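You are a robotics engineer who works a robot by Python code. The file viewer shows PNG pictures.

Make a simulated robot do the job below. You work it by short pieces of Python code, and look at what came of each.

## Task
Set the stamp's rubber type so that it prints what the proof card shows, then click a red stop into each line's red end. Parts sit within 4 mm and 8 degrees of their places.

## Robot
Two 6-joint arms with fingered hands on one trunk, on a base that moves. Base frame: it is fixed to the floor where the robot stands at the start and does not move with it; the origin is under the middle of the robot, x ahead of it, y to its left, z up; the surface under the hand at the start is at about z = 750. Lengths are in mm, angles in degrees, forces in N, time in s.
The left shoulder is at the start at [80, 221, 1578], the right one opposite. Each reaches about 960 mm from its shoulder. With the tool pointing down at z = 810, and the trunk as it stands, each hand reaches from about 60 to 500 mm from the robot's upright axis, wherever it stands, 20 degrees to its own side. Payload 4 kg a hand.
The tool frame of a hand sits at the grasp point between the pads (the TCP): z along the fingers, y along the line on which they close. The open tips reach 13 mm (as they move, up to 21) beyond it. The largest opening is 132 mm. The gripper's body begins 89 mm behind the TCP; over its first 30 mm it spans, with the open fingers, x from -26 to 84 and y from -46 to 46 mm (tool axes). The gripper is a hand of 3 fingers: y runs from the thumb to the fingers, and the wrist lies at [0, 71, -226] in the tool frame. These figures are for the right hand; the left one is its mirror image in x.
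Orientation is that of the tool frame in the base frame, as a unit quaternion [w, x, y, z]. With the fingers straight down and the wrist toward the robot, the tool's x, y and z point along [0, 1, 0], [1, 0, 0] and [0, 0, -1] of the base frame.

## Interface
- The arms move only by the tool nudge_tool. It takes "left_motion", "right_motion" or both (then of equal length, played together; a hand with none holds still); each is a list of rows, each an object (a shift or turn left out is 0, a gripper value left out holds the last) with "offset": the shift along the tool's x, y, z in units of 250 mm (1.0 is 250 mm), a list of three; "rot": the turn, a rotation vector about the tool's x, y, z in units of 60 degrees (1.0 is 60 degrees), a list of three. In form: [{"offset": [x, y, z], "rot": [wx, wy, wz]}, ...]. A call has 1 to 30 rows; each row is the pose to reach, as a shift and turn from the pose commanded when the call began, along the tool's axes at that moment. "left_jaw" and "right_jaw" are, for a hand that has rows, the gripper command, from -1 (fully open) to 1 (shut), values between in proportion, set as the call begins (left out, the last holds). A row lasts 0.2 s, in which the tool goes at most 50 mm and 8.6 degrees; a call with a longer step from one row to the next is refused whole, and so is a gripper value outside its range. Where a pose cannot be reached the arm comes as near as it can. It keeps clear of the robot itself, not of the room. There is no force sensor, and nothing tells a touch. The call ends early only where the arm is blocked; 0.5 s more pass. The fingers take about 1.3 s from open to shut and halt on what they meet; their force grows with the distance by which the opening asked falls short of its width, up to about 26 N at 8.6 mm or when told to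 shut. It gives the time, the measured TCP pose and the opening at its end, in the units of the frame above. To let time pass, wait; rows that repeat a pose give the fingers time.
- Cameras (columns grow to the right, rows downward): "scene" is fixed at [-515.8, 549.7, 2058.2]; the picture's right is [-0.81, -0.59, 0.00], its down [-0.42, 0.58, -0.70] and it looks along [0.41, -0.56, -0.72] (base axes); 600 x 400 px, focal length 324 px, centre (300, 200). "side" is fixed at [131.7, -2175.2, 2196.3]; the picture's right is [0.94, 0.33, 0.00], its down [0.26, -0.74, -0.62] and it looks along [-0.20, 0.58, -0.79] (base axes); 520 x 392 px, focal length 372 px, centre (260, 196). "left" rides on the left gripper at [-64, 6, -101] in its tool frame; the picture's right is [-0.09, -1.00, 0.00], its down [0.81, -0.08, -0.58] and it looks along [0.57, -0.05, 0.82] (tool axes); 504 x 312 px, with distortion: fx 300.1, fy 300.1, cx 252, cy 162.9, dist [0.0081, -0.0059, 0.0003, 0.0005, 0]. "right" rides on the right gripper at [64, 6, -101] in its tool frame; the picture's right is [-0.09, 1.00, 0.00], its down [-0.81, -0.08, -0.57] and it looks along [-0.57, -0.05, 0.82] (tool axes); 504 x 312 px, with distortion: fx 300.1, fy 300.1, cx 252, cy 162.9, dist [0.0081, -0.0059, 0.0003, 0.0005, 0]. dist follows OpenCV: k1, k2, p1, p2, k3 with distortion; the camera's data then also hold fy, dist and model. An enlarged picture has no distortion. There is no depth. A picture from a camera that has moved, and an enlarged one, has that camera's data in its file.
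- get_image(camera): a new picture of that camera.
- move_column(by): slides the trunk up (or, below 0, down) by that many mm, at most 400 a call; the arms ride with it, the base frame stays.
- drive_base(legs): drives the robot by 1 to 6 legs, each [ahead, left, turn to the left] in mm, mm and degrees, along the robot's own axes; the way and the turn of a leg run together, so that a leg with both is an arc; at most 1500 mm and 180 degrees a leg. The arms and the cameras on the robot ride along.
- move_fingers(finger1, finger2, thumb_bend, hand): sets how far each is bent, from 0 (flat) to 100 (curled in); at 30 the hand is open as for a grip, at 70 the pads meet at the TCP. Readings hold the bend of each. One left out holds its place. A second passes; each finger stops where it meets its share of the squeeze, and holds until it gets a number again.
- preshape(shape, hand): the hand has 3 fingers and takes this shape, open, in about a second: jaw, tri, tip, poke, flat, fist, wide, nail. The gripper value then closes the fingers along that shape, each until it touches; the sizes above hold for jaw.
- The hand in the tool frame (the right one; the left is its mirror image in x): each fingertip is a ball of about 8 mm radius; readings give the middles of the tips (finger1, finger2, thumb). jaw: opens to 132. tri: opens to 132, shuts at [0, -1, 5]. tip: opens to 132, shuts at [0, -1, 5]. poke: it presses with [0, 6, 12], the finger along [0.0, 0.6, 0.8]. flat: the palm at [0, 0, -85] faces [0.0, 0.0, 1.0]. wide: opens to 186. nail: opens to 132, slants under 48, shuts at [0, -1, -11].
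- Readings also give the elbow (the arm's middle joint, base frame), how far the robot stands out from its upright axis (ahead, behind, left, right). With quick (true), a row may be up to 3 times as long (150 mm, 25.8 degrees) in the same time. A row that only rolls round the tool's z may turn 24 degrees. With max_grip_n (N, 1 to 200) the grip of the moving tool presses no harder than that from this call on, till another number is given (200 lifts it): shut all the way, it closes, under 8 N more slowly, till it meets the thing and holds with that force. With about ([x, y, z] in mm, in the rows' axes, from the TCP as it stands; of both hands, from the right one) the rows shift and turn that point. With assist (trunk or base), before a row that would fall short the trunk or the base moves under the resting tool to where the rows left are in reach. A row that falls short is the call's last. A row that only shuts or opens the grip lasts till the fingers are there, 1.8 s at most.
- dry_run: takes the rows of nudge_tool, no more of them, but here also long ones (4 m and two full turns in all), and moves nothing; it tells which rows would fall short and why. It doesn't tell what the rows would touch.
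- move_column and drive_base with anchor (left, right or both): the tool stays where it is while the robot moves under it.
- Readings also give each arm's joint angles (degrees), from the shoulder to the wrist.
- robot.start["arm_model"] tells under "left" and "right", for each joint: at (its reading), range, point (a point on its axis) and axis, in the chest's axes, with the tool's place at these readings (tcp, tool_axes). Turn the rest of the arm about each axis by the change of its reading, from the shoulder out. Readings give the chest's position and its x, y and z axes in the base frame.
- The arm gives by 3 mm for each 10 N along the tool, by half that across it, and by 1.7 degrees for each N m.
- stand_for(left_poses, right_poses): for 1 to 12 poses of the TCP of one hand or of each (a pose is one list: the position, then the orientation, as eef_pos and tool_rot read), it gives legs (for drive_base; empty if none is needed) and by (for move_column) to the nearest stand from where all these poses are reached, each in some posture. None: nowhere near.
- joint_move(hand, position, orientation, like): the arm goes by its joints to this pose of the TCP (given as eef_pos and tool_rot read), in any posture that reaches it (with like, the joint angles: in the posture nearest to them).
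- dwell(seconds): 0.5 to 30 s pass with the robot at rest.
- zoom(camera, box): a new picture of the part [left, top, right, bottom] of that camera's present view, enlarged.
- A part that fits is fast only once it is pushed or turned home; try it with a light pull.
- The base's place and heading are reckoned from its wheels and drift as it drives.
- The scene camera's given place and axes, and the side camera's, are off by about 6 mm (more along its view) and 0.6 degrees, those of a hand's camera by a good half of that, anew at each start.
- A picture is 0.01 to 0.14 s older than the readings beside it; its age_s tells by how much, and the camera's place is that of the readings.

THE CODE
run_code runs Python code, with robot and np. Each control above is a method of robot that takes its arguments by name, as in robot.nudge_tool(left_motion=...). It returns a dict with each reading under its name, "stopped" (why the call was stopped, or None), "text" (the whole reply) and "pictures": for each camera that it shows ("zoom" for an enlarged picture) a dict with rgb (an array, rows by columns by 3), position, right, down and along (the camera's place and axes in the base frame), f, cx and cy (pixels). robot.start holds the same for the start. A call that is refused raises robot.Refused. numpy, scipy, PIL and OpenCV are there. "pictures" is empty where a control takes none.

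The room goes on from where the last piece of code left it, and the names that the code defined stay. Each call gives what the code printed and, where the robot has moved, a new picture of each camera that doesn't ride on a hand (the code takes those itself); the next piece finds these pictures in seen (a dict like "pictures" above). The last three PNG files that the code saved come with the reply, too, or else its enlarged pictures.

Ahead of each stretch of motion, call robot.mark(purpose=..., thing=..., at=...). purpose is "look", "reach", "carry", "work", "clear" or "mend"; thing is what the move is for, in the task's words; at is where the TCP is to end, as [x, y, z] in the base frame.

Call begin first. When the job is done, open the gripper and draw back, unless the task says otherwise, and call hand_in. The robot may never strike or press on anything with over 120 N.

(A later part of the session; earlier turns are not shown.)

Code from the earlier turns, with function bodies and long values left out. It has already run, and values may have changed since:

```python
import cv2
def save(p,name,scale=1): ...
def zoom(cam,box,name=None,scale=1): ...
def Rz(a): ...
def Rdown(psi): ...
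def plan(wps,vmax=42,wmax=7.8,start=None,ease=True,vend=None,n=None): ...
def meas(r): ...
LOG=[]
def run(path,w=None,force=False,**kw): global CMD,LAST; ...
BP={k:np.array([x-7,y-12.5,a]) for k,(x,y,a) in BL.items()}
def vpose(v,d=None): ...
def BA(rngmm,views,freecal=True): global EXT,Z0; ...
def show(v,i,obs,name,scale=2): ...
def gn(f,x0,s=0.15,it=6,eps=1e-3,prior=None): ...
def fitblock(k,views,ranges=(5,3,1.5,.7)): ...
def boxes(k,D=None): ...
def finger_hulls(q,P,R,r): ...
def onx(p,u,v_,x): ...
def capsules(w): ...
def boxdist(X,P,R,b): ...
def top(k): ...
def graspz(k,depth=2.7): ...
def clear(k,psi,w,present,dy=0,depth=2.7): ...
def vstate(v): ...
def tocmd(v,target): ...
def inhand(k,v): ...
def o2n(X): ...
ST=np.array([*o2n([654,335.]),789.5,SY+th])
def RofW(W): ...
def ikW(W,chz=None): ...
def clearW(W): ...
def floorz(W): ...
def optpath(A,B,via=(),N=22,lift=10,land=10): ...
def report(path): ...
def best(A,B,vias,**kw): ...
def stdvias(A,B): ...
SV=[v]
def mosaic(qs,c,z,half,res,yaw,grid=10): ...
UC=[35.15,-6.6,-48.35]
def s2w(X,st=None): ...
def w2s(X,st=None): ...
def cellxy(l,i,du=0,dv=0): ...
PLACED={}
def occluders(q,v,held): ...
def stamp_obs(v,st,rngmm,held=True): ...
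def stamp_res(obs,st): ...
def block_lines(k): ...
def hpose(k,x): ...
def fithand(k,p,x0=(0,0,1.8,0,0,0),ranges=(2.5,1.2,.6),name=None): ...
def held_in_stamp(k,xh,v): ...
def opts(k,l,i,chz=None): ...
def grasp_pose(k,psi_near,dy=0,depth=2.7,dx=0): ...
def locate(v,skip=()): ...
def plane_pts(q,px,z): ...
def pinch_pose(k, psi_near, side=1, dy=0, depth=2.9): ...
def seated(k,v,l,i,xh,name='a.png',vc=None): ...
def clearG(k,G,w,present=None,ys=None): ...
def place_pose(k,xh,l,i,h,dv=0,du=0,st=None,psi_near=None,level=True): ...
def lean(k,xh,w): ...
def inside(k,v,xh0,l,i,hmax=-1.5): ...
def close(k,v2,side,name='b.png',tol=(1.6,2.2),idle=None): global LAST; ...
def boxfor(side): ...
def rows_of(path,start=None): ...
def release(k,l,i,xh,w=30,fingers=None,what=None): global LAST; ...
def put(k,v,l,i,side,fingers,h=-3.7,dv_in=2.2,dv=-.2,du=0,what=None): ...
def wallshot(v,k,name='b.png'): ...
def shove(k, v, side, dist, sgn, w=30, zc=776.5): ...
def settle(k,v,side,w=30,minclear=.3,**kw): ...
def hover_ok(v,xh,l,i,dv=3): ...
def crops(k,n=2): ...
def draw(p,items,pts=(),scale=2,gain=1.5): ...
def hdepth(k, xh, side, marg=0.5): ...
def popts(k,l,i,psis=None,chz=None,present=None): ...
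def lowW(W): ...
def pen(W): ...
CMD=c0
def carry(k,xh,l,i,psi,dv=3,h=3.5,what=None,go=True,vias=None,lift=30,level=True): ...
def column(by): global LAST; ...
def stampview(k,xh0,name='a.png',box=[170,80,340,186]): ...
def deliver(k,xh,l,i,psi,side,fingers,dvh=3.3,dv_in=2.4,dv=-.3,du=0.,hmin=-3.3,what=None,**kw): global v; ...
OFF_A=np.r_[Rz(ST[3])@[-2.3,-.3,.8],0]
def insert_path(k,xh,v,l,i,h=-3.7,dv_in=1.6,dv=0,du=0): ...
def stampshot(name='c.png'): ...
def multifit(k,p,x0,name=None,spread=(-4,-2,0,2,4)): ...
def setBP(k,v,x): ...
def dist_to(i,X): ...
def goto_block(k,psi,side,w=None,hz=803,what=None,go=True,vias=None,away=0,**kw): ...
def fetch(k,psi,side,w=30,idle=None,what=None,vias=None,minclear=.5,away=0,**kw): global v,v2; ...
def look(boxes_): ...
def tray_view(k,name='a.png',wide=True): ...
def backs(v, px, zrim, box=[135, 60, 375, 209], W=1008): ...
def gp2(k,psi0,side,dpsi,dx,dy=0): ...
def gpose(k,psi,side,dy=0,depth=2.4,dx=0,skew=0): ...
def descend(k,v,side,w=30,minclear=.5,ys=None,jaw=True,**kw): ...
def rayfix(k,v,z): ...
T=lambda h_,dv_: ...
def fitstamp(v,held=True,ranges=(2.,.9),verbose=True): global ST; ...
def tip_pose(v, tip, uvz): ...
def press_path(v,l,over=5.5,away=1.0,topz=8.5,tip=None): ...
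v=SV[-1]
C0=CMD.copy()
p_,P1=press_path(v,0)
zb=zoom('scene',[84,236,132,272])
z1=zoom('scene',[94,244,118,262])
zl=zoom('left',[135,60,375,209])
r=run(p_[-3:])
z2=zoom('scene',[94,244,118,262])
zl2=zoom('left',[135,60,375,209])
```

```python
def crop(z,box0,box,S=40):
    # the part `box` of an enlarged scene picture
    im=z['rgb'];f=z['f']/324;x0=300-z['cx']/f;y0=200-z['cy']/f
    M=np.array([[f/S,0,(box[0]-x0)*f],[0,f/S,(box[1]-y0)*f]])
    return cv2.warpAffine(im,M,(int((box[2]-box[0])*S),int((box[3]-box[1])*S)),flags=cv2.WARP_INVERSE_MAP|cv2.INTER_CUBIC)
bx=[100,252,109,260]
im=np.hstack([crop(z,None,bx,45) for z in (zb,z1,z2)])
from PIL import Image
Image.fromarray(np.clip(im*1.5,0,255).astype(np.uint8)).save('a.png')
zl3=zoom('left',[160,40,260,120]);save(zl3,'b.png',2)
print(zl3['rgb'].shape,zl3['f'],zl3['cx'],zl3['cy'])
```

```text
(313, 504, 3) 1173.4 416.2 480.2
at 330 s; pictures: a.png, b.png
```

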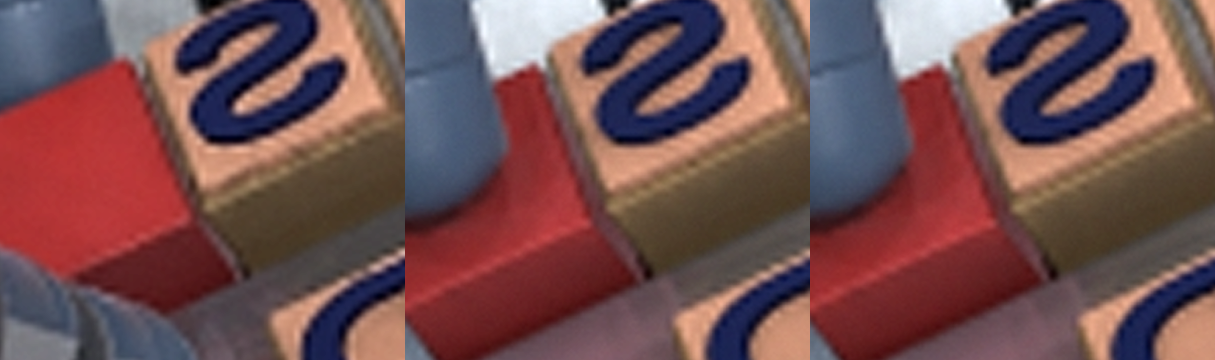

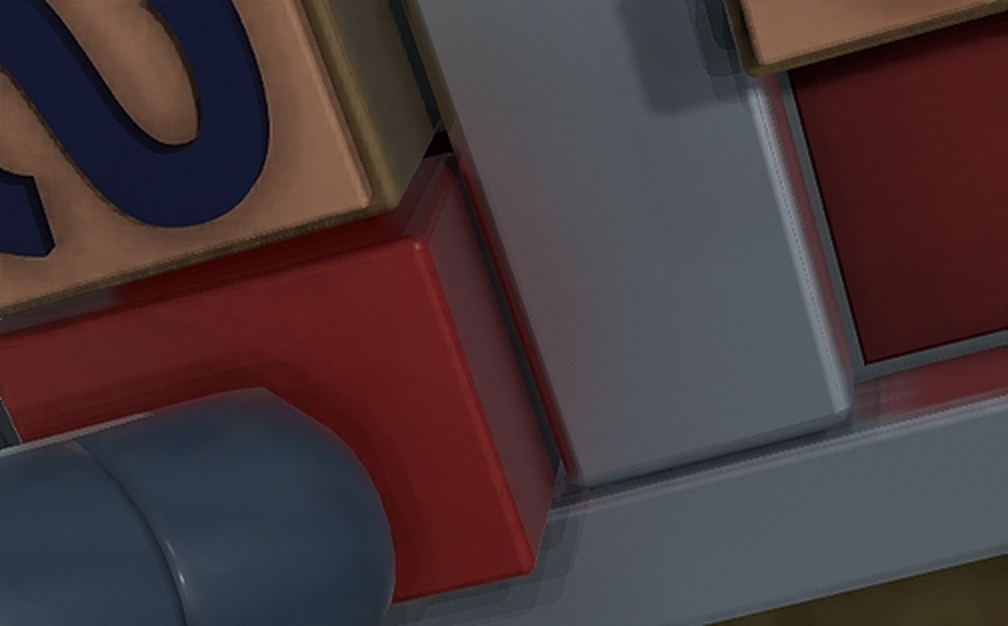

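```python
UU=np.r_[Rz(ST[3])[:,0],0,0,0];VV=np.r_[Rz(ST[3])[:,1],0,0,0];ZZ=np.array([0,0,1.,0,0,0])
Gs=C0+UU*2.0+VV*.4-ZZ*.8
B=P1+ZZ*7;A=Gs.copy();A[2]=B[2]
p_=np.r_[[P1+ZZ*0.5],plan([B,(A+B)/2+ZZ*1.5,A,Gs+ZZ*6,Gs],start=P1+ZZ*.5,vmax=13)];print(np.round(p_,1))
robot.mark(purpose='work',thing='red stop in line 1, tried with a light pull',at=[float(x) for x in Gs[:3]])
r=run(p_,max_grip_n=2.5)
v=stampview('r2',np.array([6,-2,5.5,0,0,-19.5]),box=boxfor(1),name='a.png')
zs0=zoom('scene',[94,244,118,262])
```

```text
[[701.  394.5 813.1 -39.2   0.    0. ]
 [701.  394.5 818.1 -39.2   0.    0. ]
 [703.9 387.1 820.9 -39.2   0.    0. ]
 [707.8 377.  821.1 -39.2   0.    0. ]
 [711.7 366.9 820.7 -39.2   0.    0. ]
 [713.8 361.4 815.6 -39.2   0.    0. ]
 [713.8 361.4 808.9 -39.2   0.    0. ]
 [713.8 361.4 805.5 -39.2   0.    0. ]]
t=331.8 cmd [713.8  361.44 805.52 -39.16   0.     0.  ] err [ 0.4  -0.04 -0.52 -0.02  0.2  -0.16] w 40.3 chest z 1531.8 
stamp shift [ 0.18 -0.45 -0.06 -0.01] outL -0.05(18) c1+ 0.05(3) lab- 0.55(8) out+ -0.40(7) lab+ -0.40(7) c1- 0.00(2) c2+ 0.20(3) c2- 0.15(1)
in hand [  4.7   -0.43   5.06  -0.75   0.52 -18.67] sd [0.17 0.05 0.28 0.41 0.32 0.29] n 79 70 bottom [ 4.87 -0.26 20.91]
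block in stamp [34.96 59.74 -6.59 -1.43] tilt [-0.75  0.52] tips [[-12.2, 30.4, 4.9], [12.2, 19.3, 6.4], [0.0, -24.7, 4.0]]
at 332 s; pictures: scene, side, a.png
```

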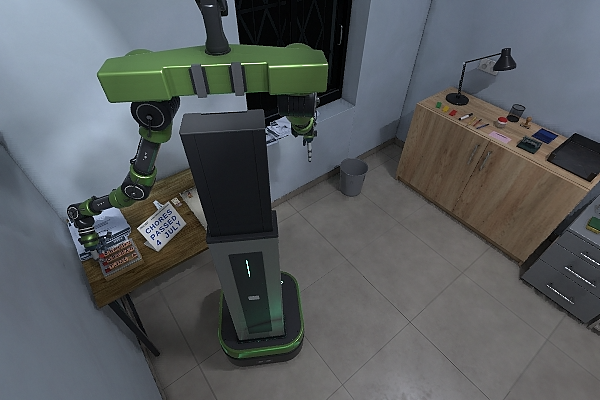

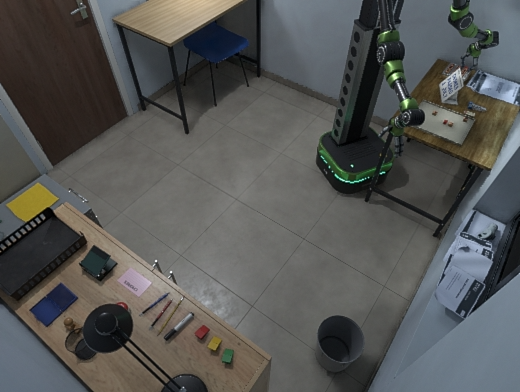

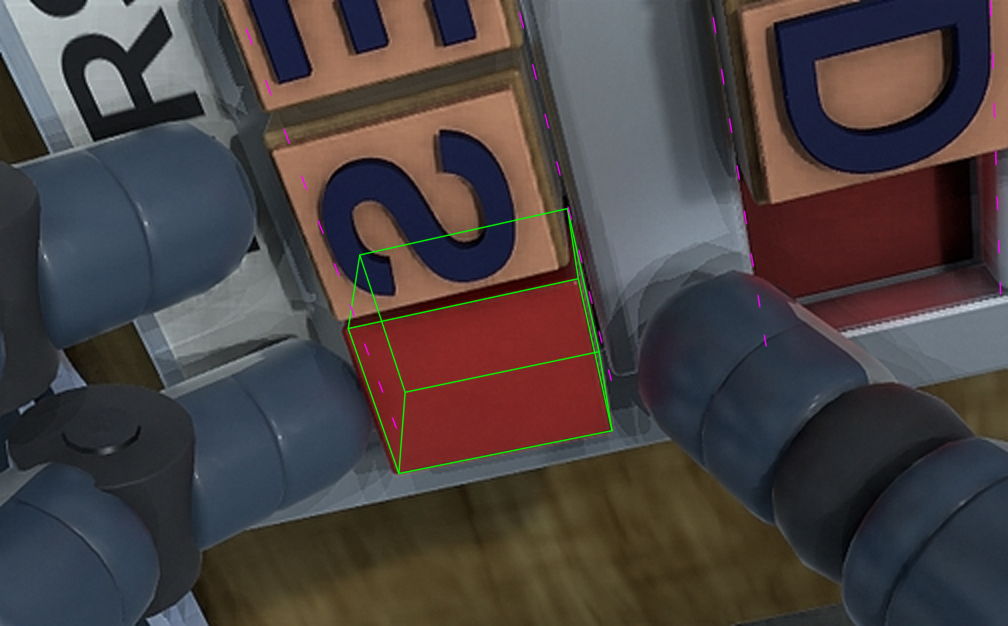

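```python
r=robot.move_fingers(finger2=72,thumb_bend=72,hand='left');LAST=r;print(r['left_fingertips'],r['left_bend'],meas(r)-CMD)
za=zoom('left',[150,60,350,184]);zs1=zoom('scene',[94,244,118,262])
r=run(np.array([CMD+ZZ*1.7,CMD+ZZ*3.5]));print(r['left_fingertips'],r['left_bend'])
zb_=zoom('left',[150,60,350,184]);zs2=zoom('scene',[94,244,118,262])
Image.fromarray(np.clip(np.hstack([za['rgb'],zb_['rgb']])*1.4,0,255).astype(np.uint8)).save('a.png')
im=np.hstack([crop(z,None,[98,251,109,261],36) for z in (zs0,zs1,zs2)])
Image.fromarray(np.clip(im*1.5,0,255).astype(np.uint8)).save('b.png')
```

```text
[[-12.2, 30.4, 4.9], [12.1, 19.6, 5.2], [-0.5, -21.8, 5.9]] [56.0, 62.0, 65.0] [-0.5  -0.84  1.18 -0.02  0.41 -0.06]
t=333.9 cmd [713.8  361.44 809.02 -39.16   0.     0.  ] err [-0.2  -1.34 -0.72 -0.17  0.25 -0.26] w 38.2 chest z 1533.1 
[[-12.2, 30.4, 4.9], [12.1, 19.6, 5.2], [0.4, -21.0, 5.4]] [56.0, 62.0, 65.0]
at 334 s; pictures: scene, side, a.png, b.png
```

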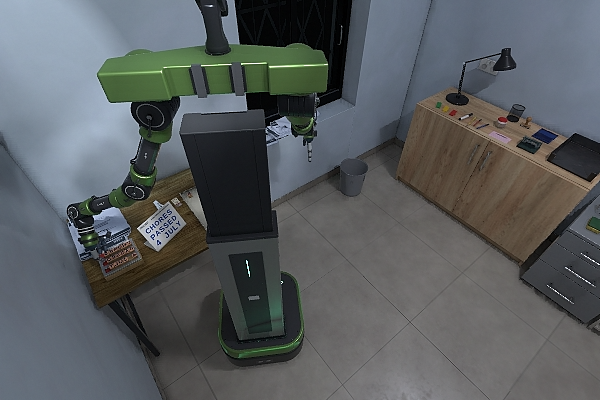

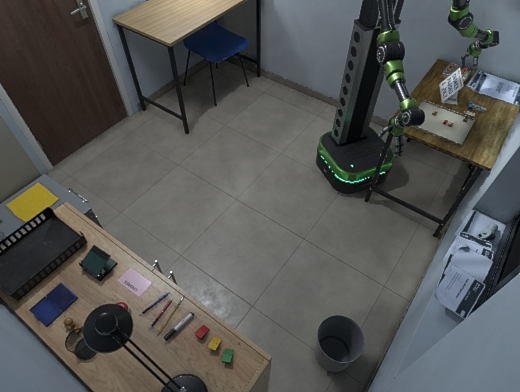

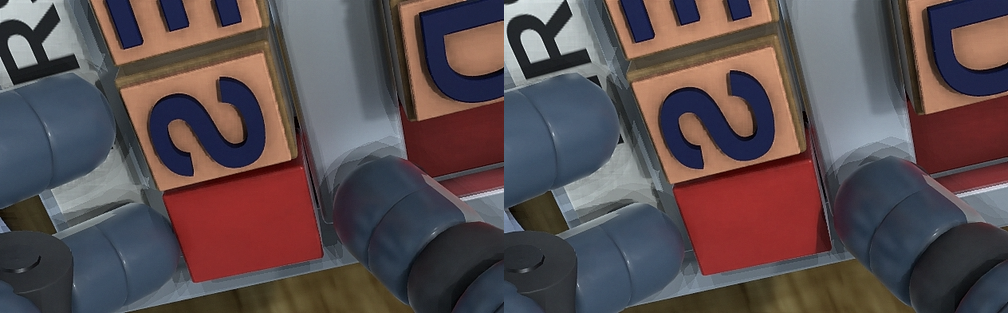

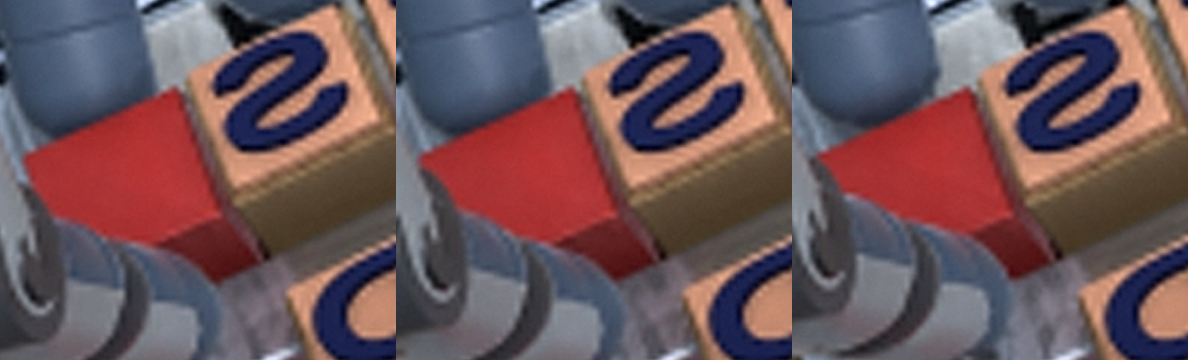

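```python
r=run((CMD-ZZ*2.0)[None],max_grip_n=4)
r=robot.move_fingers(finger2=72,thumb_bend=72,hand='left');LAST=r;print(r['left_fingertips'],r['left_bend'],meas(r)-CMD)
za=zoom('left',[150,60,350,184]);zs1=zoom('scene',[94,244,118,262]);save(za,'a.png',1.8)
```

```text
t=334.5 cmd [713.8  361.44 807.02 -39.16   0.     0.  ] err [-0.3  -0.34 -1.42 -0.17  0.2  -0.16] w 38.2 chest z 1532.6 
[[-12.2, 30.4, 4.9], [12.5, 18.9, 6.3], [-0.7, -17.2, 4.7]] [56.0, 63.0, 66.0] [-0.4  -0.24 -1.72 -0.17  0.2  -0.16]
at 335 s; pictures: scene, side, a.png
```

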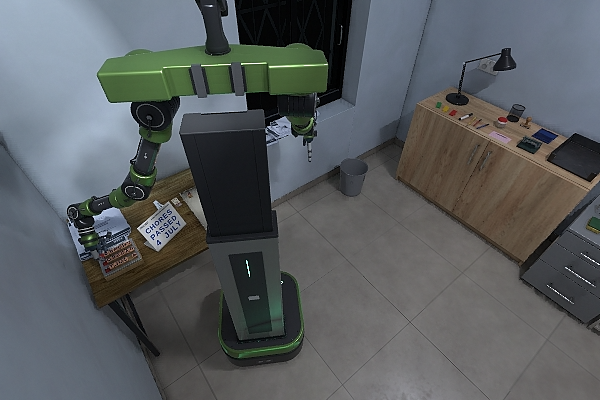

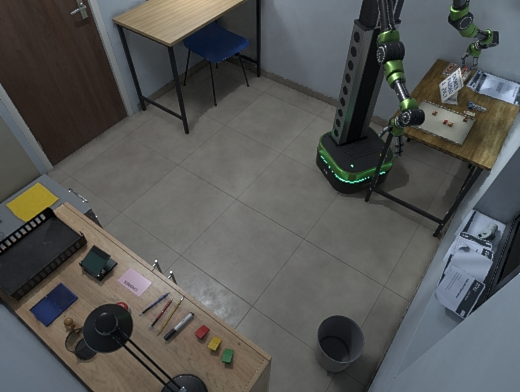

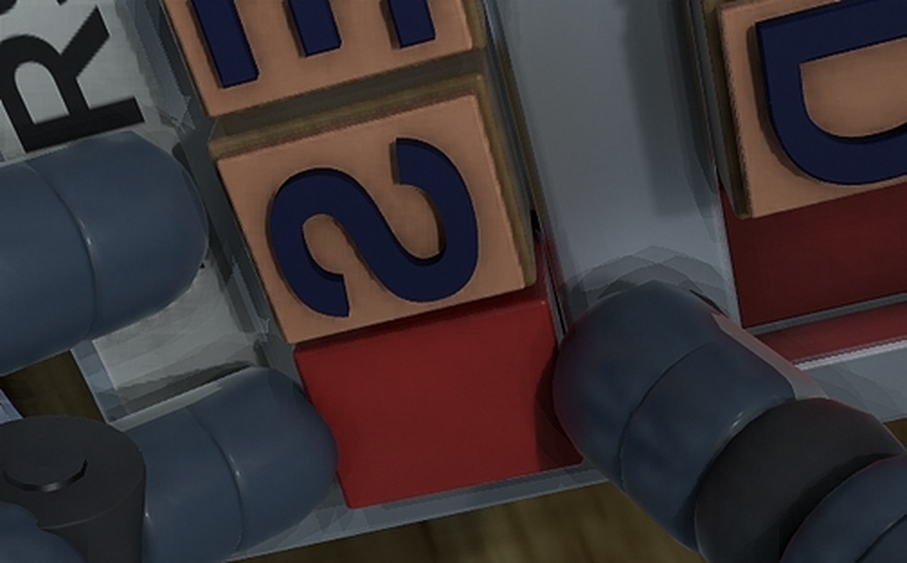

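```python
m0=meas(r)
r=run(np.array([CMD+ZZ*1.5,CMD+ZZ*3.5]));print(r['left_fingertips'],r['left_bend'],meas(r)-m0)
zb_=zoom('left',[150,60,350,184]);zs2=zoom('scene',[94,244,118,262])
Image.fromarray(np.clip(np.hstack([za['rgb'],zb_['rgb']])*1.4,0,255).astype(np.uint8)).save('a.png')
im=np.hstack([crop(z,None,[98,251,109,261],36) for z in (zs0,zs1,zs2)])
Image.fromarray(np.clip(im*1.5,0,255).astype(np.uint8)).save('b.png')
```

```text
t=336.2 cmd [713.8  361.44 810.52 -39.16   0.     0.  ] err [ 0.9  -0.34 -1.72 -0.17  0.25 -0.26] w 34.0 chest z 1532.6 
[[-12.2, 30.4, 4.9], [12.4, 17.1, 6.1], [-0.7, -17.2, 4.7]] [56.0, 64.0, 66.0] [ 1.3  -0.1   3.5  -0.    0.05 -0.1 ]
at 336 s; pictures: scene, side, a.png, b.png
```

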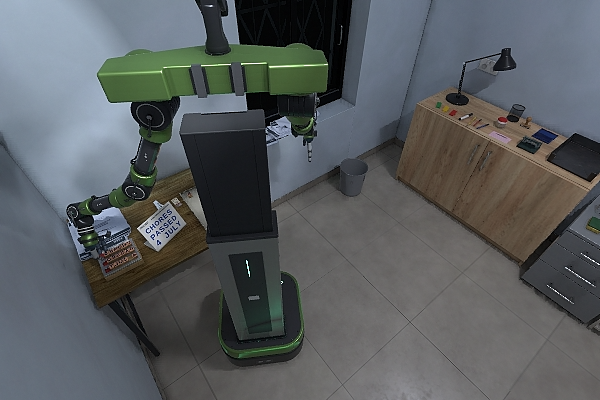

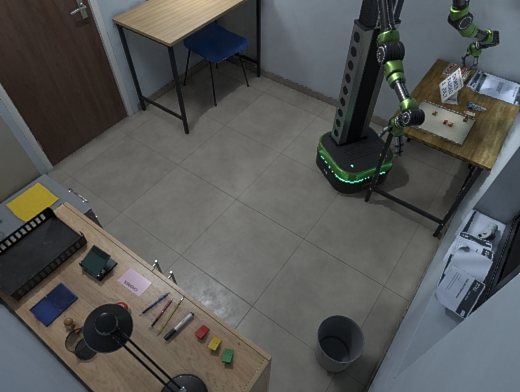

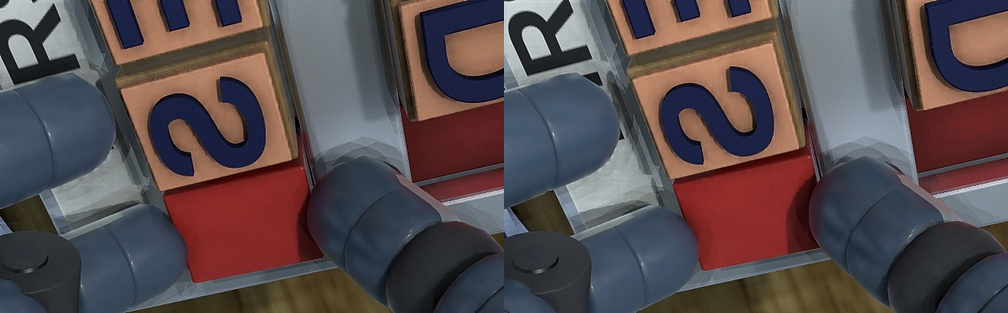

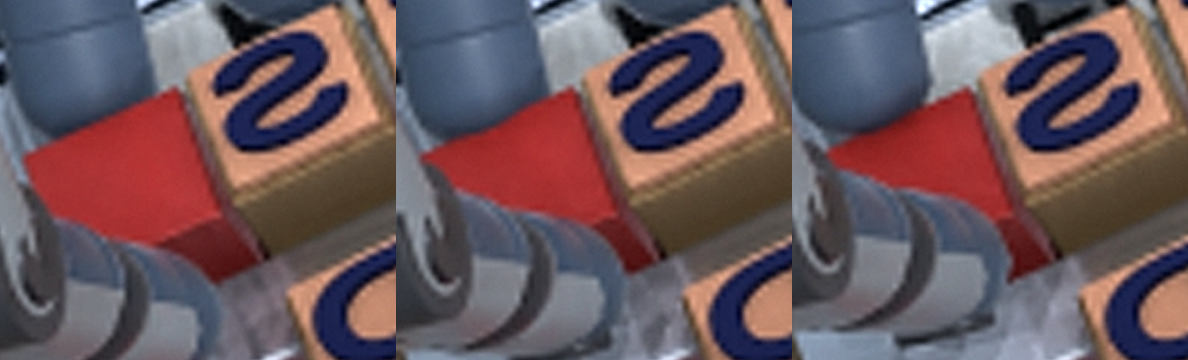

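```python
PLACED['r2']=np.array([35,59.6,-7.3,-1.4])
def leave_for(k,psi,side,l,**kw):
    robot.mark(purpose='clear',thing='red stop in line %d'%(l+1),at=[float(x) for x in CMD[:3]+[0,0,12]])
    run(np.array([CMD+ZZ*4,CMD+ZZ*12]),max_grip_n=5)
    return goto_block(k,psi,side,w=30,what='red stop in the tray',**kw)
print(clearG('r1',gpose('r1',-127,1),30))
leave_for('r1',-127,1,0)
v=tray_view('r1');print(v['ok'],v['n'],BP['r1'])
G=gpose('r1',-127,1);print(G,clearG('r1',G,30),clearG('r1',G,30,ys=[30,None,None]))
stampshot()
```

```text
[(38.3, '7', 7.8), (17.5, '7', 3.9), (18.4, '7', 4.6)]
t=337.0 cmd [713.8  361.44 822.52 -39.16   0.     0.  ] err [ 0.1  -0.04 -0.42 -0.17  0.2  -0.16] w 32.2 chest z 1532.6 
costs [np.float64(3.0), np.float64(3.5)]
n=19 q1 -12..82 q5 40 q6 -110.8..-88 q7 82 slack 48 step 12 card 23 wall 73 zmax 945 tilt 0 low 45
t=341.7 cmd [ 595.11 -212.43  803.   -127.05    0.      0.  ] err [-0.61  0.43 -1.9   0.21  0.14  0.07] w 28.9 chest z 1532.3 
r1 75 [-0.3  0.7  1.3]; located [-0.    0.01 -0.17 -0.01 -0.04  0.06] sd [0.14 0.11 0.31] n 91 68 ['7', 'r1']
r1 edges 76 moved [-0.35  0.58  1.22] at [ 599.88 -215.2    72.87]
True 74 [ 599.88 -215.21   72.87]
[ 594.7  -211.96  776.03 -125.83    0.      0.  ] [(38.5, '7', 7.8), (17.4, '7', 3.9), (19.5, '7', 4.6)] [(41.6, '7', 12.9), (17.4, '7', 3.9), (19.5, '7', 4.6)]
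at 342 s; pictures: scene, side, a.png, c.png
```

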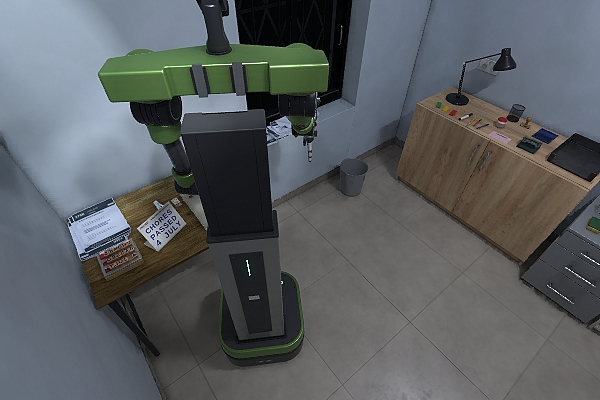

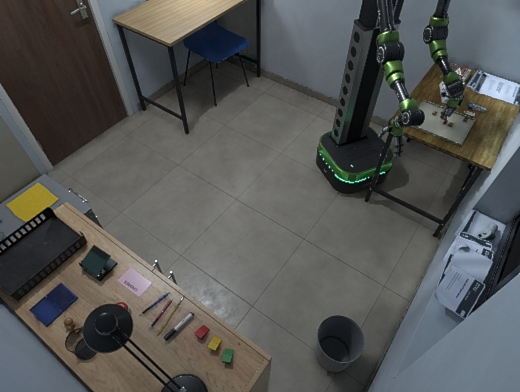

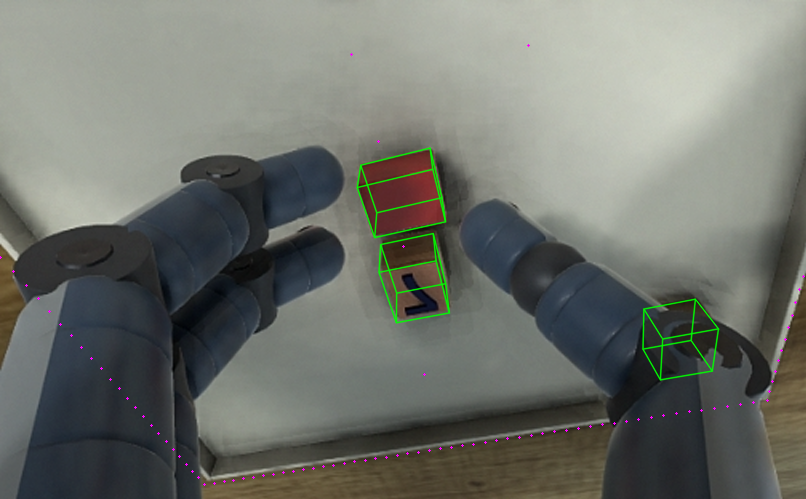

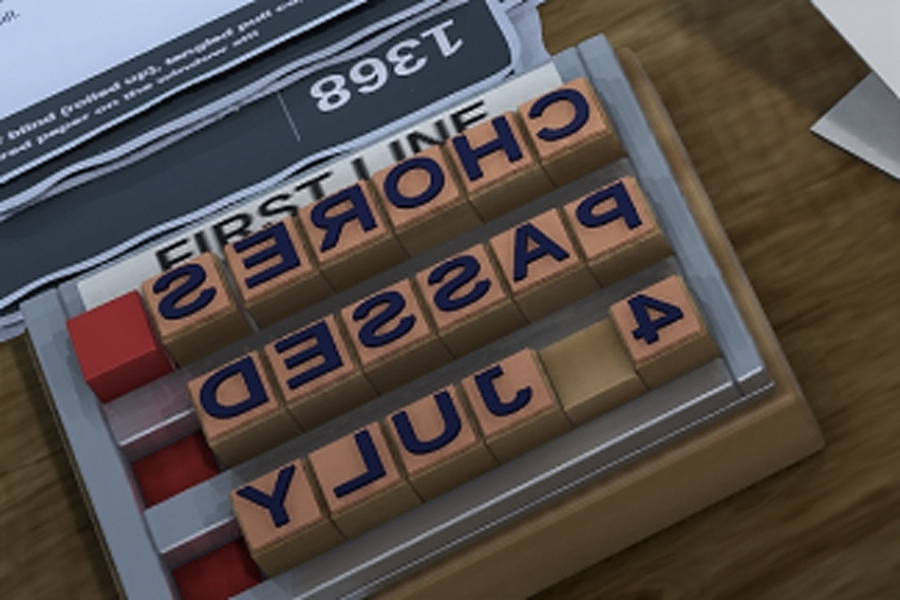

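```python
v2=descend('r1',v,1,w=30,minclear=1,jaw=False)
e=LOG[-1][1]-LOG[-1][0];assert e[2]<2.4,e
xh=close('r1',v2,1,name='a.png',idle=58.2);print(xh)
assert np.abs(xh[3:5]).max()<4.5 and abs(xh[5]+19.5)<4
xh[3:5]=0;xh[5]=.5*xh[5]-.5*19.9
OFF=OFF_A+np.r_[Rz(ST[3])[:2,0]*.1+Rz(ST[3])[:2,1]*1.0,0,0]
r=carry('r1',xh,1,6,-38,dv=.8,h=4.3,what='red stop to the red end of line 2')
v=stampview('r1',xh,box=boxfor(1),name='b.png');print('h',hdepth('r1',v['xh'],1),hover_ok(v,xh,1,6,.8),v['st'],held_in_stamp('r1',xh,v))
```

```text
clearance [(38.5, '7', 7.8), (17.4, '7', 3.9), (19.5, '7', 4.6)]
t=343.2 cmd [ 595.63 -211.95  776.73 -125.83    0.      0.  ] err [ 0.67  0.55 -0.13  0.08  0.25  0.04] w 28.9 chest z 1532.3 
in hand [  3.8    1.09   2.    -1.04   1.8  -16.98] sd [0.1  0.03 0.18 0.32 0.2  0.24] n 119 85 bottom [ 4.33  1.3  17.84]
before closing [  3.91   1.08   2.16  -1.04   1.8  -16.98] want [ 6.1 -0.4  2.4]
Traceback (most recent call last):
  File "code155", line 4, in <module>
    xh=close('r1',v2,1,name='a.png',idle=58.2);print(xh)
  File "code55", line 4, in close
    e=v2['ih'][0]-v2['want'];assert v2['n']>8 and abs(e[0])<tol[0] and abs(e[1])<tol[1],e
                                    ^^^^^^^^^^^^^^^^^^^^^^^^^^^^^^^^^^^^^^^^^^^^^^^^^^^
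AssertionError: [-2.19  1.48 -0.24]
at 343 s; pictures: scene, side, a.png
```

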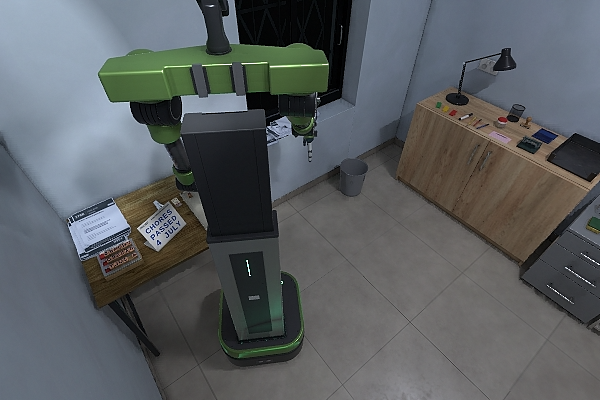

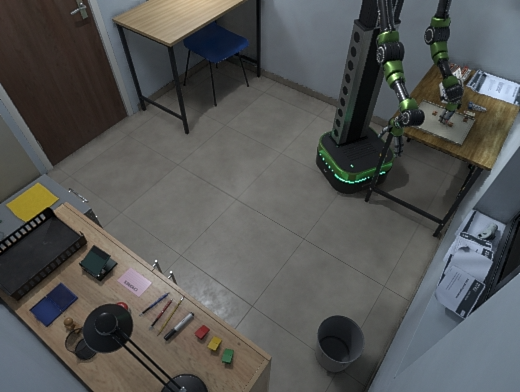

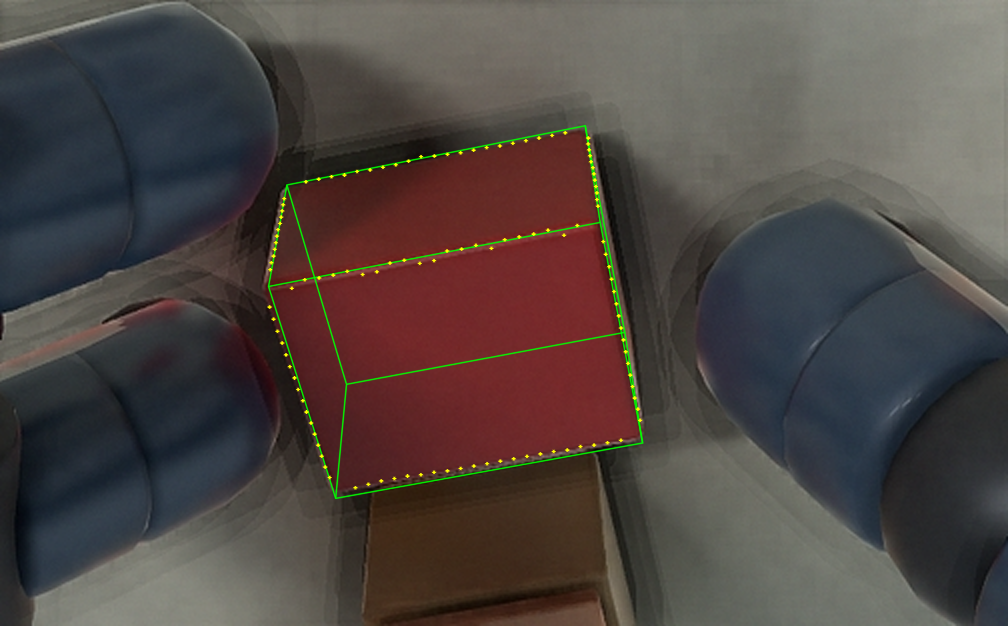

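```python
xh=close('r1',v2,1,name='a.png',idle=57.6,tol=(2.6,2.2));print(xh)
assert np.abs(xh[3:5]).max()<4.5 and abs(xh[5]+19.5)<4
xh[3:5]=0;xh[5]=.5*xh[5]-.5*19.9
OFF=OFF_A+np.r_[Rz(ST[3])[:2,0]*.1+Rz(ST[3])[:2,1]*1.0,0,0]
r=carry('r1',xh,1,6,-38,dv=.8,h=4.3,what='red stop to the red end of line 2')
v=stampview('r1',xh,box=boxfor(1),name='b.png');print('h',hdepth('r1',v['xh'],1),hover_ok(v,xh,1,6,.8),v['st'],held_in_stamp('r1',xh,v))
```

```text
[[-11.2, 28.4, 4.8], [12.3, 19.0, 5.3], [0.2, -17.7, 5.0]] [57.0, 64.0, 66.0]
in hand [  4.21   0.23   2.43  -1.06   2.16 -18.58] sd [0.12 0.03 0.21 0.38 0.2  0.26] n 115 78 bottom [ 4.85  0.42 18.27]
[  4.11   0.23   2.27  -1.06   2.16 -18.58]
costs [np.float64(3.0), np.float64(3.1)]
n=20 q1 -12..87 q5 40 q6 -111.0..-85 q7 84 slack 52 step 11 card 24 wall 68 zmax 945 tilt 1 low 18
t=349.5 cmd [674.03 377.09 813.83 -38.33   0.    -0.  ] err [-0.53 -0.59 -1.13 -0.23  0.    0.  ] w 33.5 chest z 1533.5 
stamp shift [ 0.4  -0.56 -0.07 -0.01] c2+ 0.06(6) out+ -0.64(4) lab+ -0.26(8) tL -0.75(2) out- 0.11(13) outL 0.12(2) c2- 0.01(1)
in hand [  3.39   0.52   1.75  -0.02  -1.29 -20.87] sd [0.1  0.03 0.16 0.36 0.19 0.26] n 106 92 bottom [ 3.04  0.59 17.6 ]
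block in stamp [-8.18 59.04  4.49  1.33] tilt [-0.02 -1.29] tips [[-11.2, 28.4, 4.8], [12.3, 19.0, 5.3], [0.0, -17.8, 6.7]]
hover ok
h -3.6724218352502724 True [664.11 319.73 790.54 -19.09] [-8.24 59.83  4.49 -0.3 ]
at 350 s; pictures: scene, side, a.png, b.png
```

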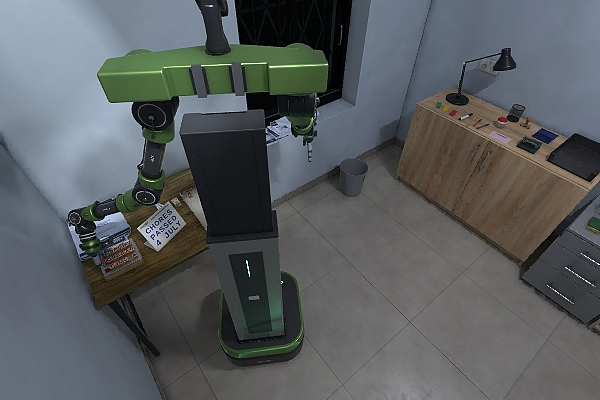

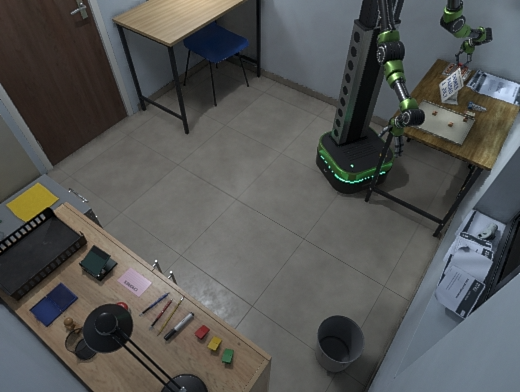

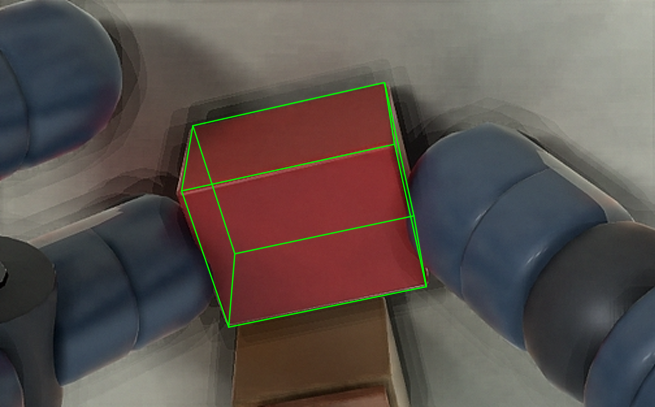

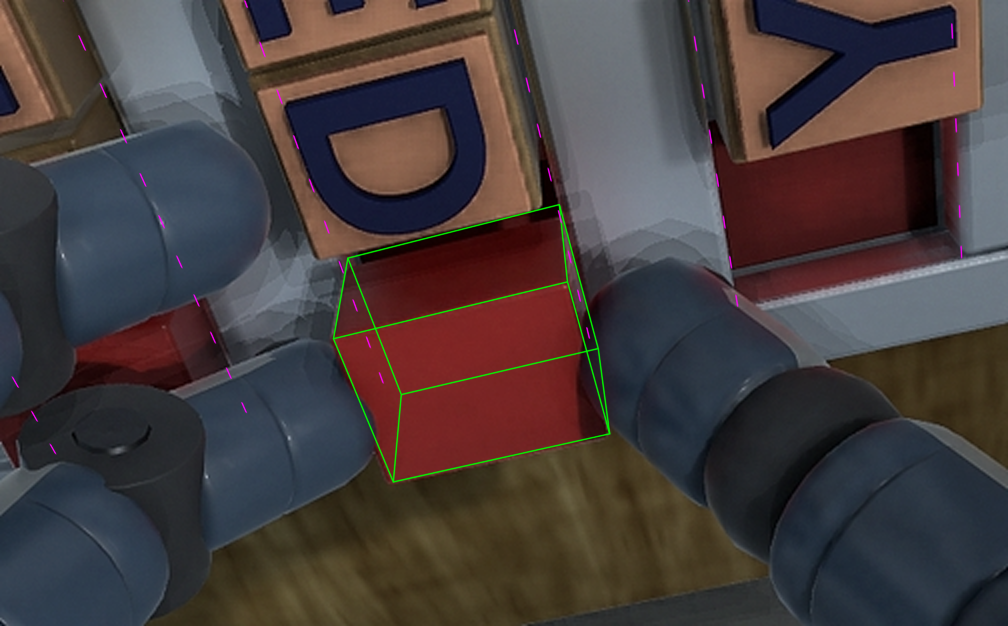

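```python
e=backs(v,[(737,307),(962,259)],0);print(e,backs(v,[(320,260),(530,208)],11.3))
dvw=e[:,1].mean()-69.1;assert abs(dvw)<1.2
x0=v['xh'].copy();x0[3:5]=[-.3,0];x0[5]=-20.2
T=lambda h_,dv_:tocmd(v,place_pose('r1',x0,1,6,h_,dv=dv_+dvw,du=0,st=v['st']))
p_=np.array([T(3.2,-1.0),T(1.5,-1.3),T(-.6,-1.3),T(-2.5,-1.1),T(-3.1,-1.0)]);print(np.round(p_,1),lean('r1',x0,p_[-1]))
r=run(p_);v=stampview('r1',x0,box=boxfor(1),name='b.png');ok=inside('r1',v,x0,1,6)
if ok: release('r1',1,6,v['xh'],fingers=dict(thumb_bend=61),what='red stop in line 2')
```

```text
[[-35.93  68.97   0.  ]
 [-60.73  69.05   0.  ]] [[  4.59  46.47  11.3 ]
 [-17.02  46.13  11.3 ]]
[[675.  375.5 812.5 -39.   -0.    0. ]
 [674.9 375.3 810.8 -39.   -0.    0. ]
 [674.9 375.3 808.7 -39.   -0.    0. ]
 [675.  375.4 806.8 -39.   -0.    0. ]
 [675.  375.5 806.2 -39.   -0.    0. ]] 0.2984487068257379
t=350.8 cmd [675.   375.54 806.24 -38.98  -0.     0.  ] err [-0.7   0.16  0.66 -0.09 -0.1  -0.05] w 33.1 chest z 1533.5 
stamp shift [ 0.56 -0.38 -0.03 -0.  ] outL 0.26(1) c2+ -0.08(3) out+ 0.68(5) lab+ -0.42(7) tL -0.15(2) out- 0.06(13) c2- -0.08(1)
in hand [  3.7    0.19   2.13  -1.    -0.33 -19.96] sd [0.13 0.03 0.2  0.48 0.29 0.31] n 80 69 bottom [ 3.66  0.48 17.99]
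block in stamp [-6.51 59.01 -2.3  -0.02] tilt [-1.   -0.33] tips [[-11.2, 28.4, 4.8], [12.3, 19.0, 5.3], [0.0, -17.8, 6.7]]
inside [-6.51 59.01 -2.3  -0.02] aim -6.6 59.3
[[-11.2, 28.4, 4.8], [12.4, 17.9, 6.9], [0.0, -26.9, 5.4]] [57.0, 63.0, 62.0]
in hand [  1.72  -1.26   7.48  -2.79   0.99 -19.36] sd [0.18 0.07 0.34 0.48 0.89 0.4 ] n 47 45 bottom [ 2.12 -0.55 23.32]
seated r1 [-7.84 57.75 -7.51 -0.72] tilt [-2.79  0.99] | on the floor: [-7.88 57.62 -7.3  -0.72] aim -6.6 59.3
at 352 s; pictures: scene, side, b.png, a.png
```

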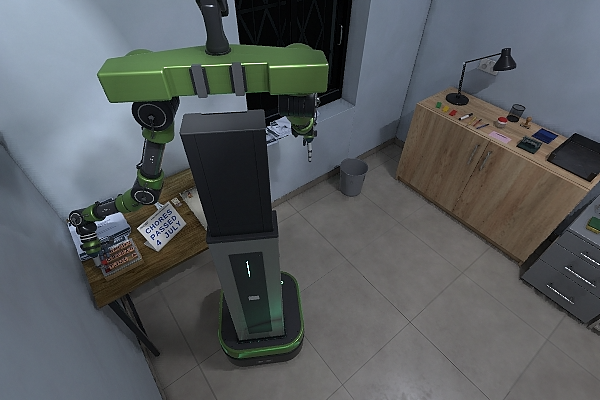

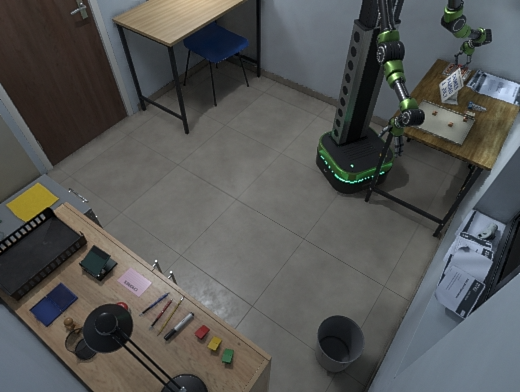

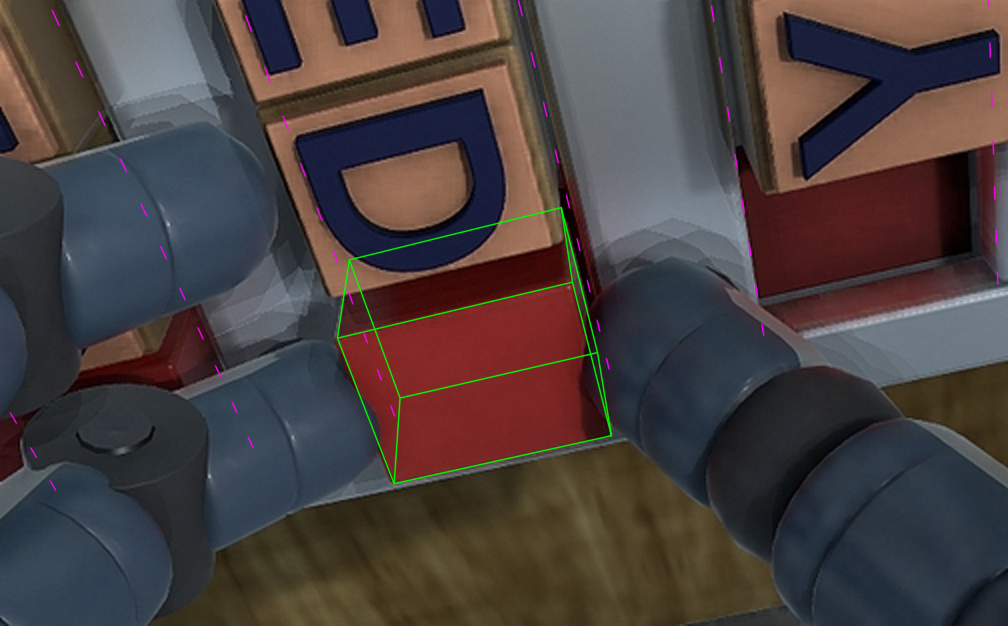

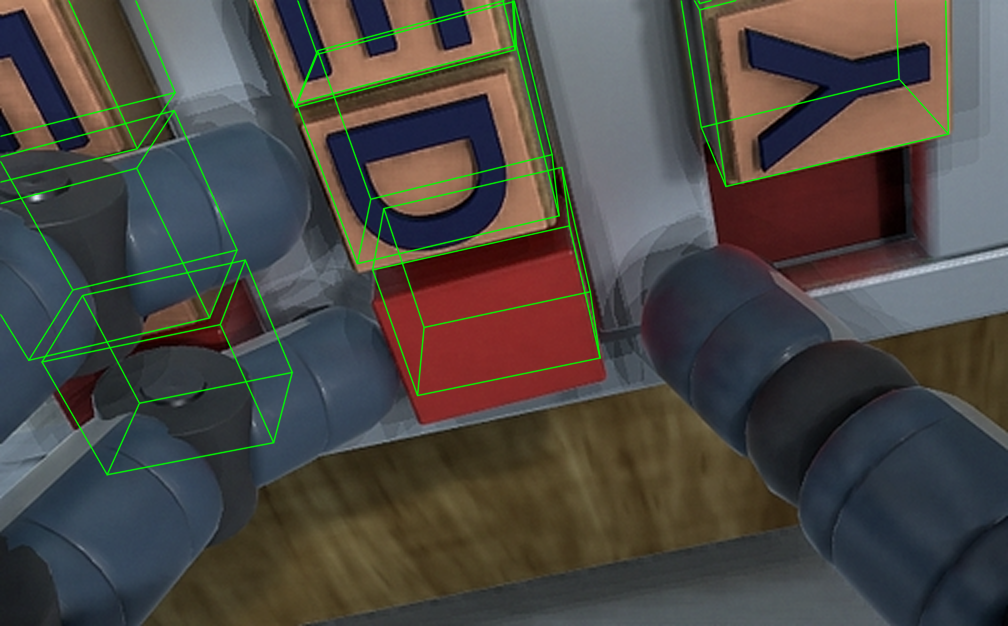

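```python
v=SV[-1];C0=CMD.copy();m_rel=meas(LAST)
zb=zoom('scene',[97,250,121,268])
p_,P1=press_path(v,1,over=5.5,away=.8,topz=9.3,tip=[-12,28.4,5]);print(np.round(p_,1),report(p_),P1)
robot.mark(purpose='work',thing='red stop in line 2, pressed home',at=[float(x) for x in p_[-1][:3]])
r=run(p_);print(r['left_fingertips'])
z2=zoom('scene',[97,250,121,268])
im=np.hstack([crop(z,None,[100,254,114,267],40) for z in (zb,z2)])
Image.fromarray(np.clip(im*1.5,0,255).astype(np.uint8)).save('a.png')
zl3=zoom('left',[160,40,260,120]);save(zl3,'b.png',2)
```

```text
[[675.8 375.3 807.7 -39.    0.    0. ]
 [675.8 375.3 813.2 -39.    0.    0. ]
 [675.8 375.3 818.2 -39.    0.    0. ]
 [673.  382.1 821.6 -39.    0.    0. ]
 [669.  392.2 821.8 -39.    0.    0. ]
 [665.2 401.7 821.3 -39.    0.    0. ]
 [663.3 406.3 818.4 -39.    0.    0. ]
 [663.3 406.3 815.  -39.    0.    0. ]
 [663.3 406.3 811.9 -39.    0.    0. ]
 [663.3 406.3 809.7 -39.    0.    0. ]
 [663.3 406.3 807.5 -39.    0.    0. ]] n=11 q1 86..90 q5 40 q6 -85.4..-80 q7 71 slack 41 step 2 card 102 wall 44 zmax 822 tilt 0 [663.33 406.28 813.04 -38.98   0.     0.  ]
t=355.0 cmd [663.33 406.28 807.54 -38.98   0.     0.  ] err [ 1.97  1.02  4.96 -0.19 -0.62 -0.04] w 40.8 chest z 1532.8 
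[[-11.9, 31.1, 4.6], [12.4, 17.9, 6.9], [0.5, -23.0, 3.6]]
at 355 s; pictures: scene, side, a.png, b.png
```

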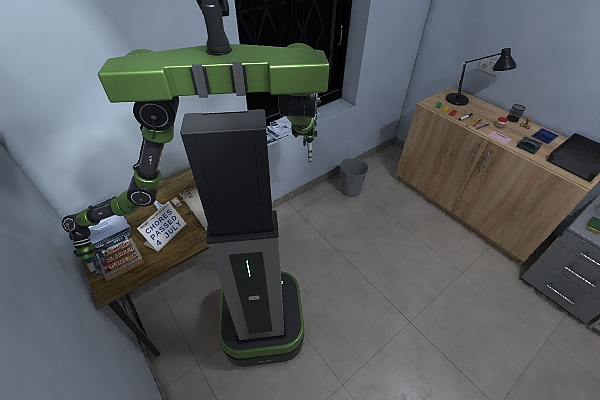

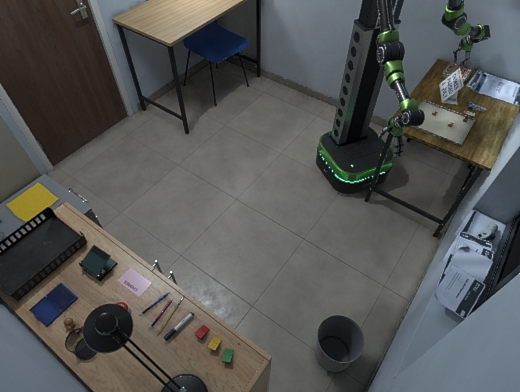

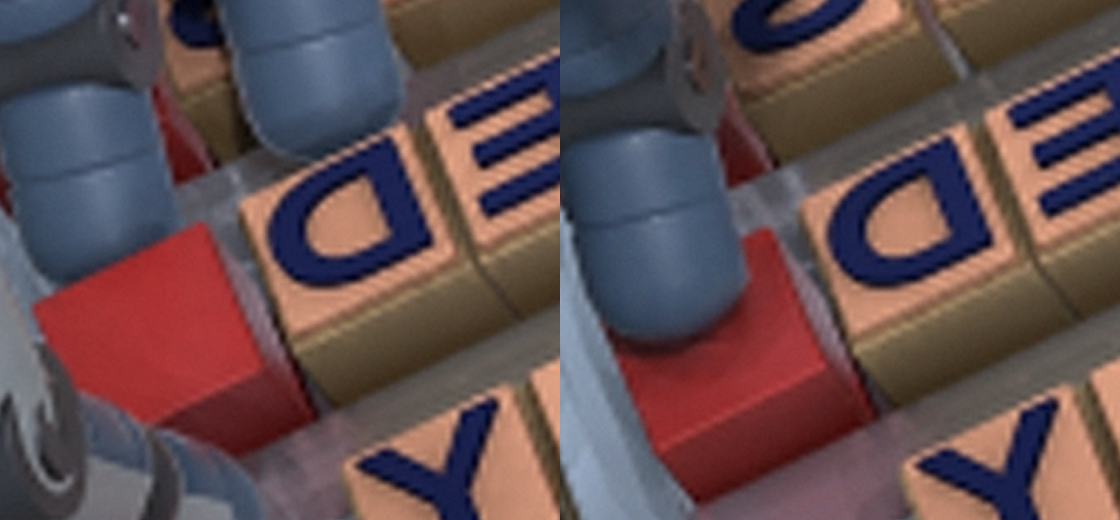

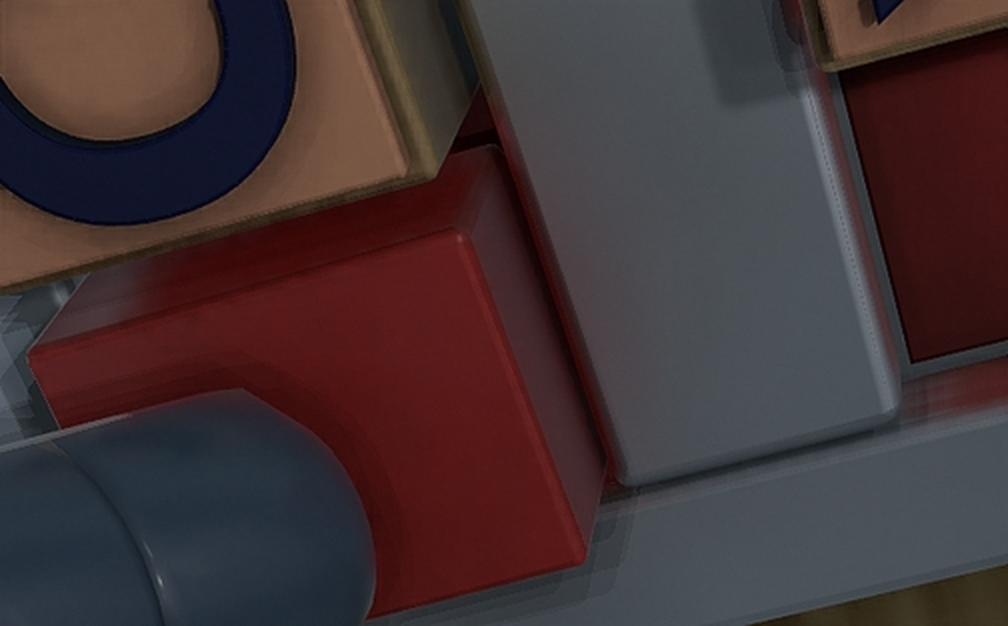

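```python
def straddle(l,C0,P1,du,zc):
    Gs=C0+UU*du;Gs[2]=zc
    B=P1+ZZ*7;A=Gs.copy();A[2]=B[2]
    p_=np.r_[[P1+ZZ*0.5],plan([B,(A+B)/2+ZZ*1.5,A,Gs+ZZ*8],start=P1+ZZ*.5,vmax=13),[Gs+ZZ*3,Gs]];print(np.round(p_,1))
    robot.mark(purpose='work',thing='red stop in line %d, tried with a light pull'%(l+1),at=[float(x) for x in Gs[:3]])
    return run(p_,max_grip_n=4.5)
r=straddle(1,C0,P1,.3,805.5);print(meas(r)-m_rel)
v=stampview('r1',np.array([4,-1,5.5,0,0,-19.5]),box=boxfor(1),name='a.png')
zs0=zoom('scene',[97,250,121,268])
```

```text
[[663.3 406.3 813.5 -39.    0.    0. ]
 [663.3 406.3 818.5 -39.    0.    0. ]
 [666.3 398.6 821.3 -39.    0.    0. ]
 [670.3 388.3 821.5 -39.    0.    0. ]
 [674.  378.8 820.9 -39.    0.    0. ]
 [675.3 375.4 816.9 -39.    0.    0. ]
 [675.3 375.4 813.5 -39.    0.    0. ]
 [675.3 375.4 808.5 -39.    0.    0. ]
 [675.3 375.4 805.5 -39.    0.    0. ]]
t=357.3 cmd [675.28 375.44 805.5  -38.98   0.     0.  ] err [ 0.02  0.46  1.3  -0.09 -0.2   0.16] w 38.9 chest z 1533.5 
[ 0.8   0.3  -0.1   0.1  -0.1   0.21]
stamp shift [ 0.57 -0.02 -0.05 -0.  ] c2+ -0.11(7) out+ 0.66(5) lab+ -0.64(7) tL -0.01(2) out- 0.09(13) c2- -0.06(1)
in hand [  3.06  -0.65   5.08  -0.59  -0.37 -20.68] sd [0.12 0.03 0.2  0.42 0.3  0.26] n 89 89 bottom [ 2.99 -0.47 20.94]
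block in stamp [-7.   59.1  -5.28  0.65] tilt [-0.59 -0.37] tips [[-12.0, 29.0, 3.8], [12.4, 17.9, 6.9], [0.5, -23.0, 3.6]]
at 357 s; pictures: scene, side, a.png
```

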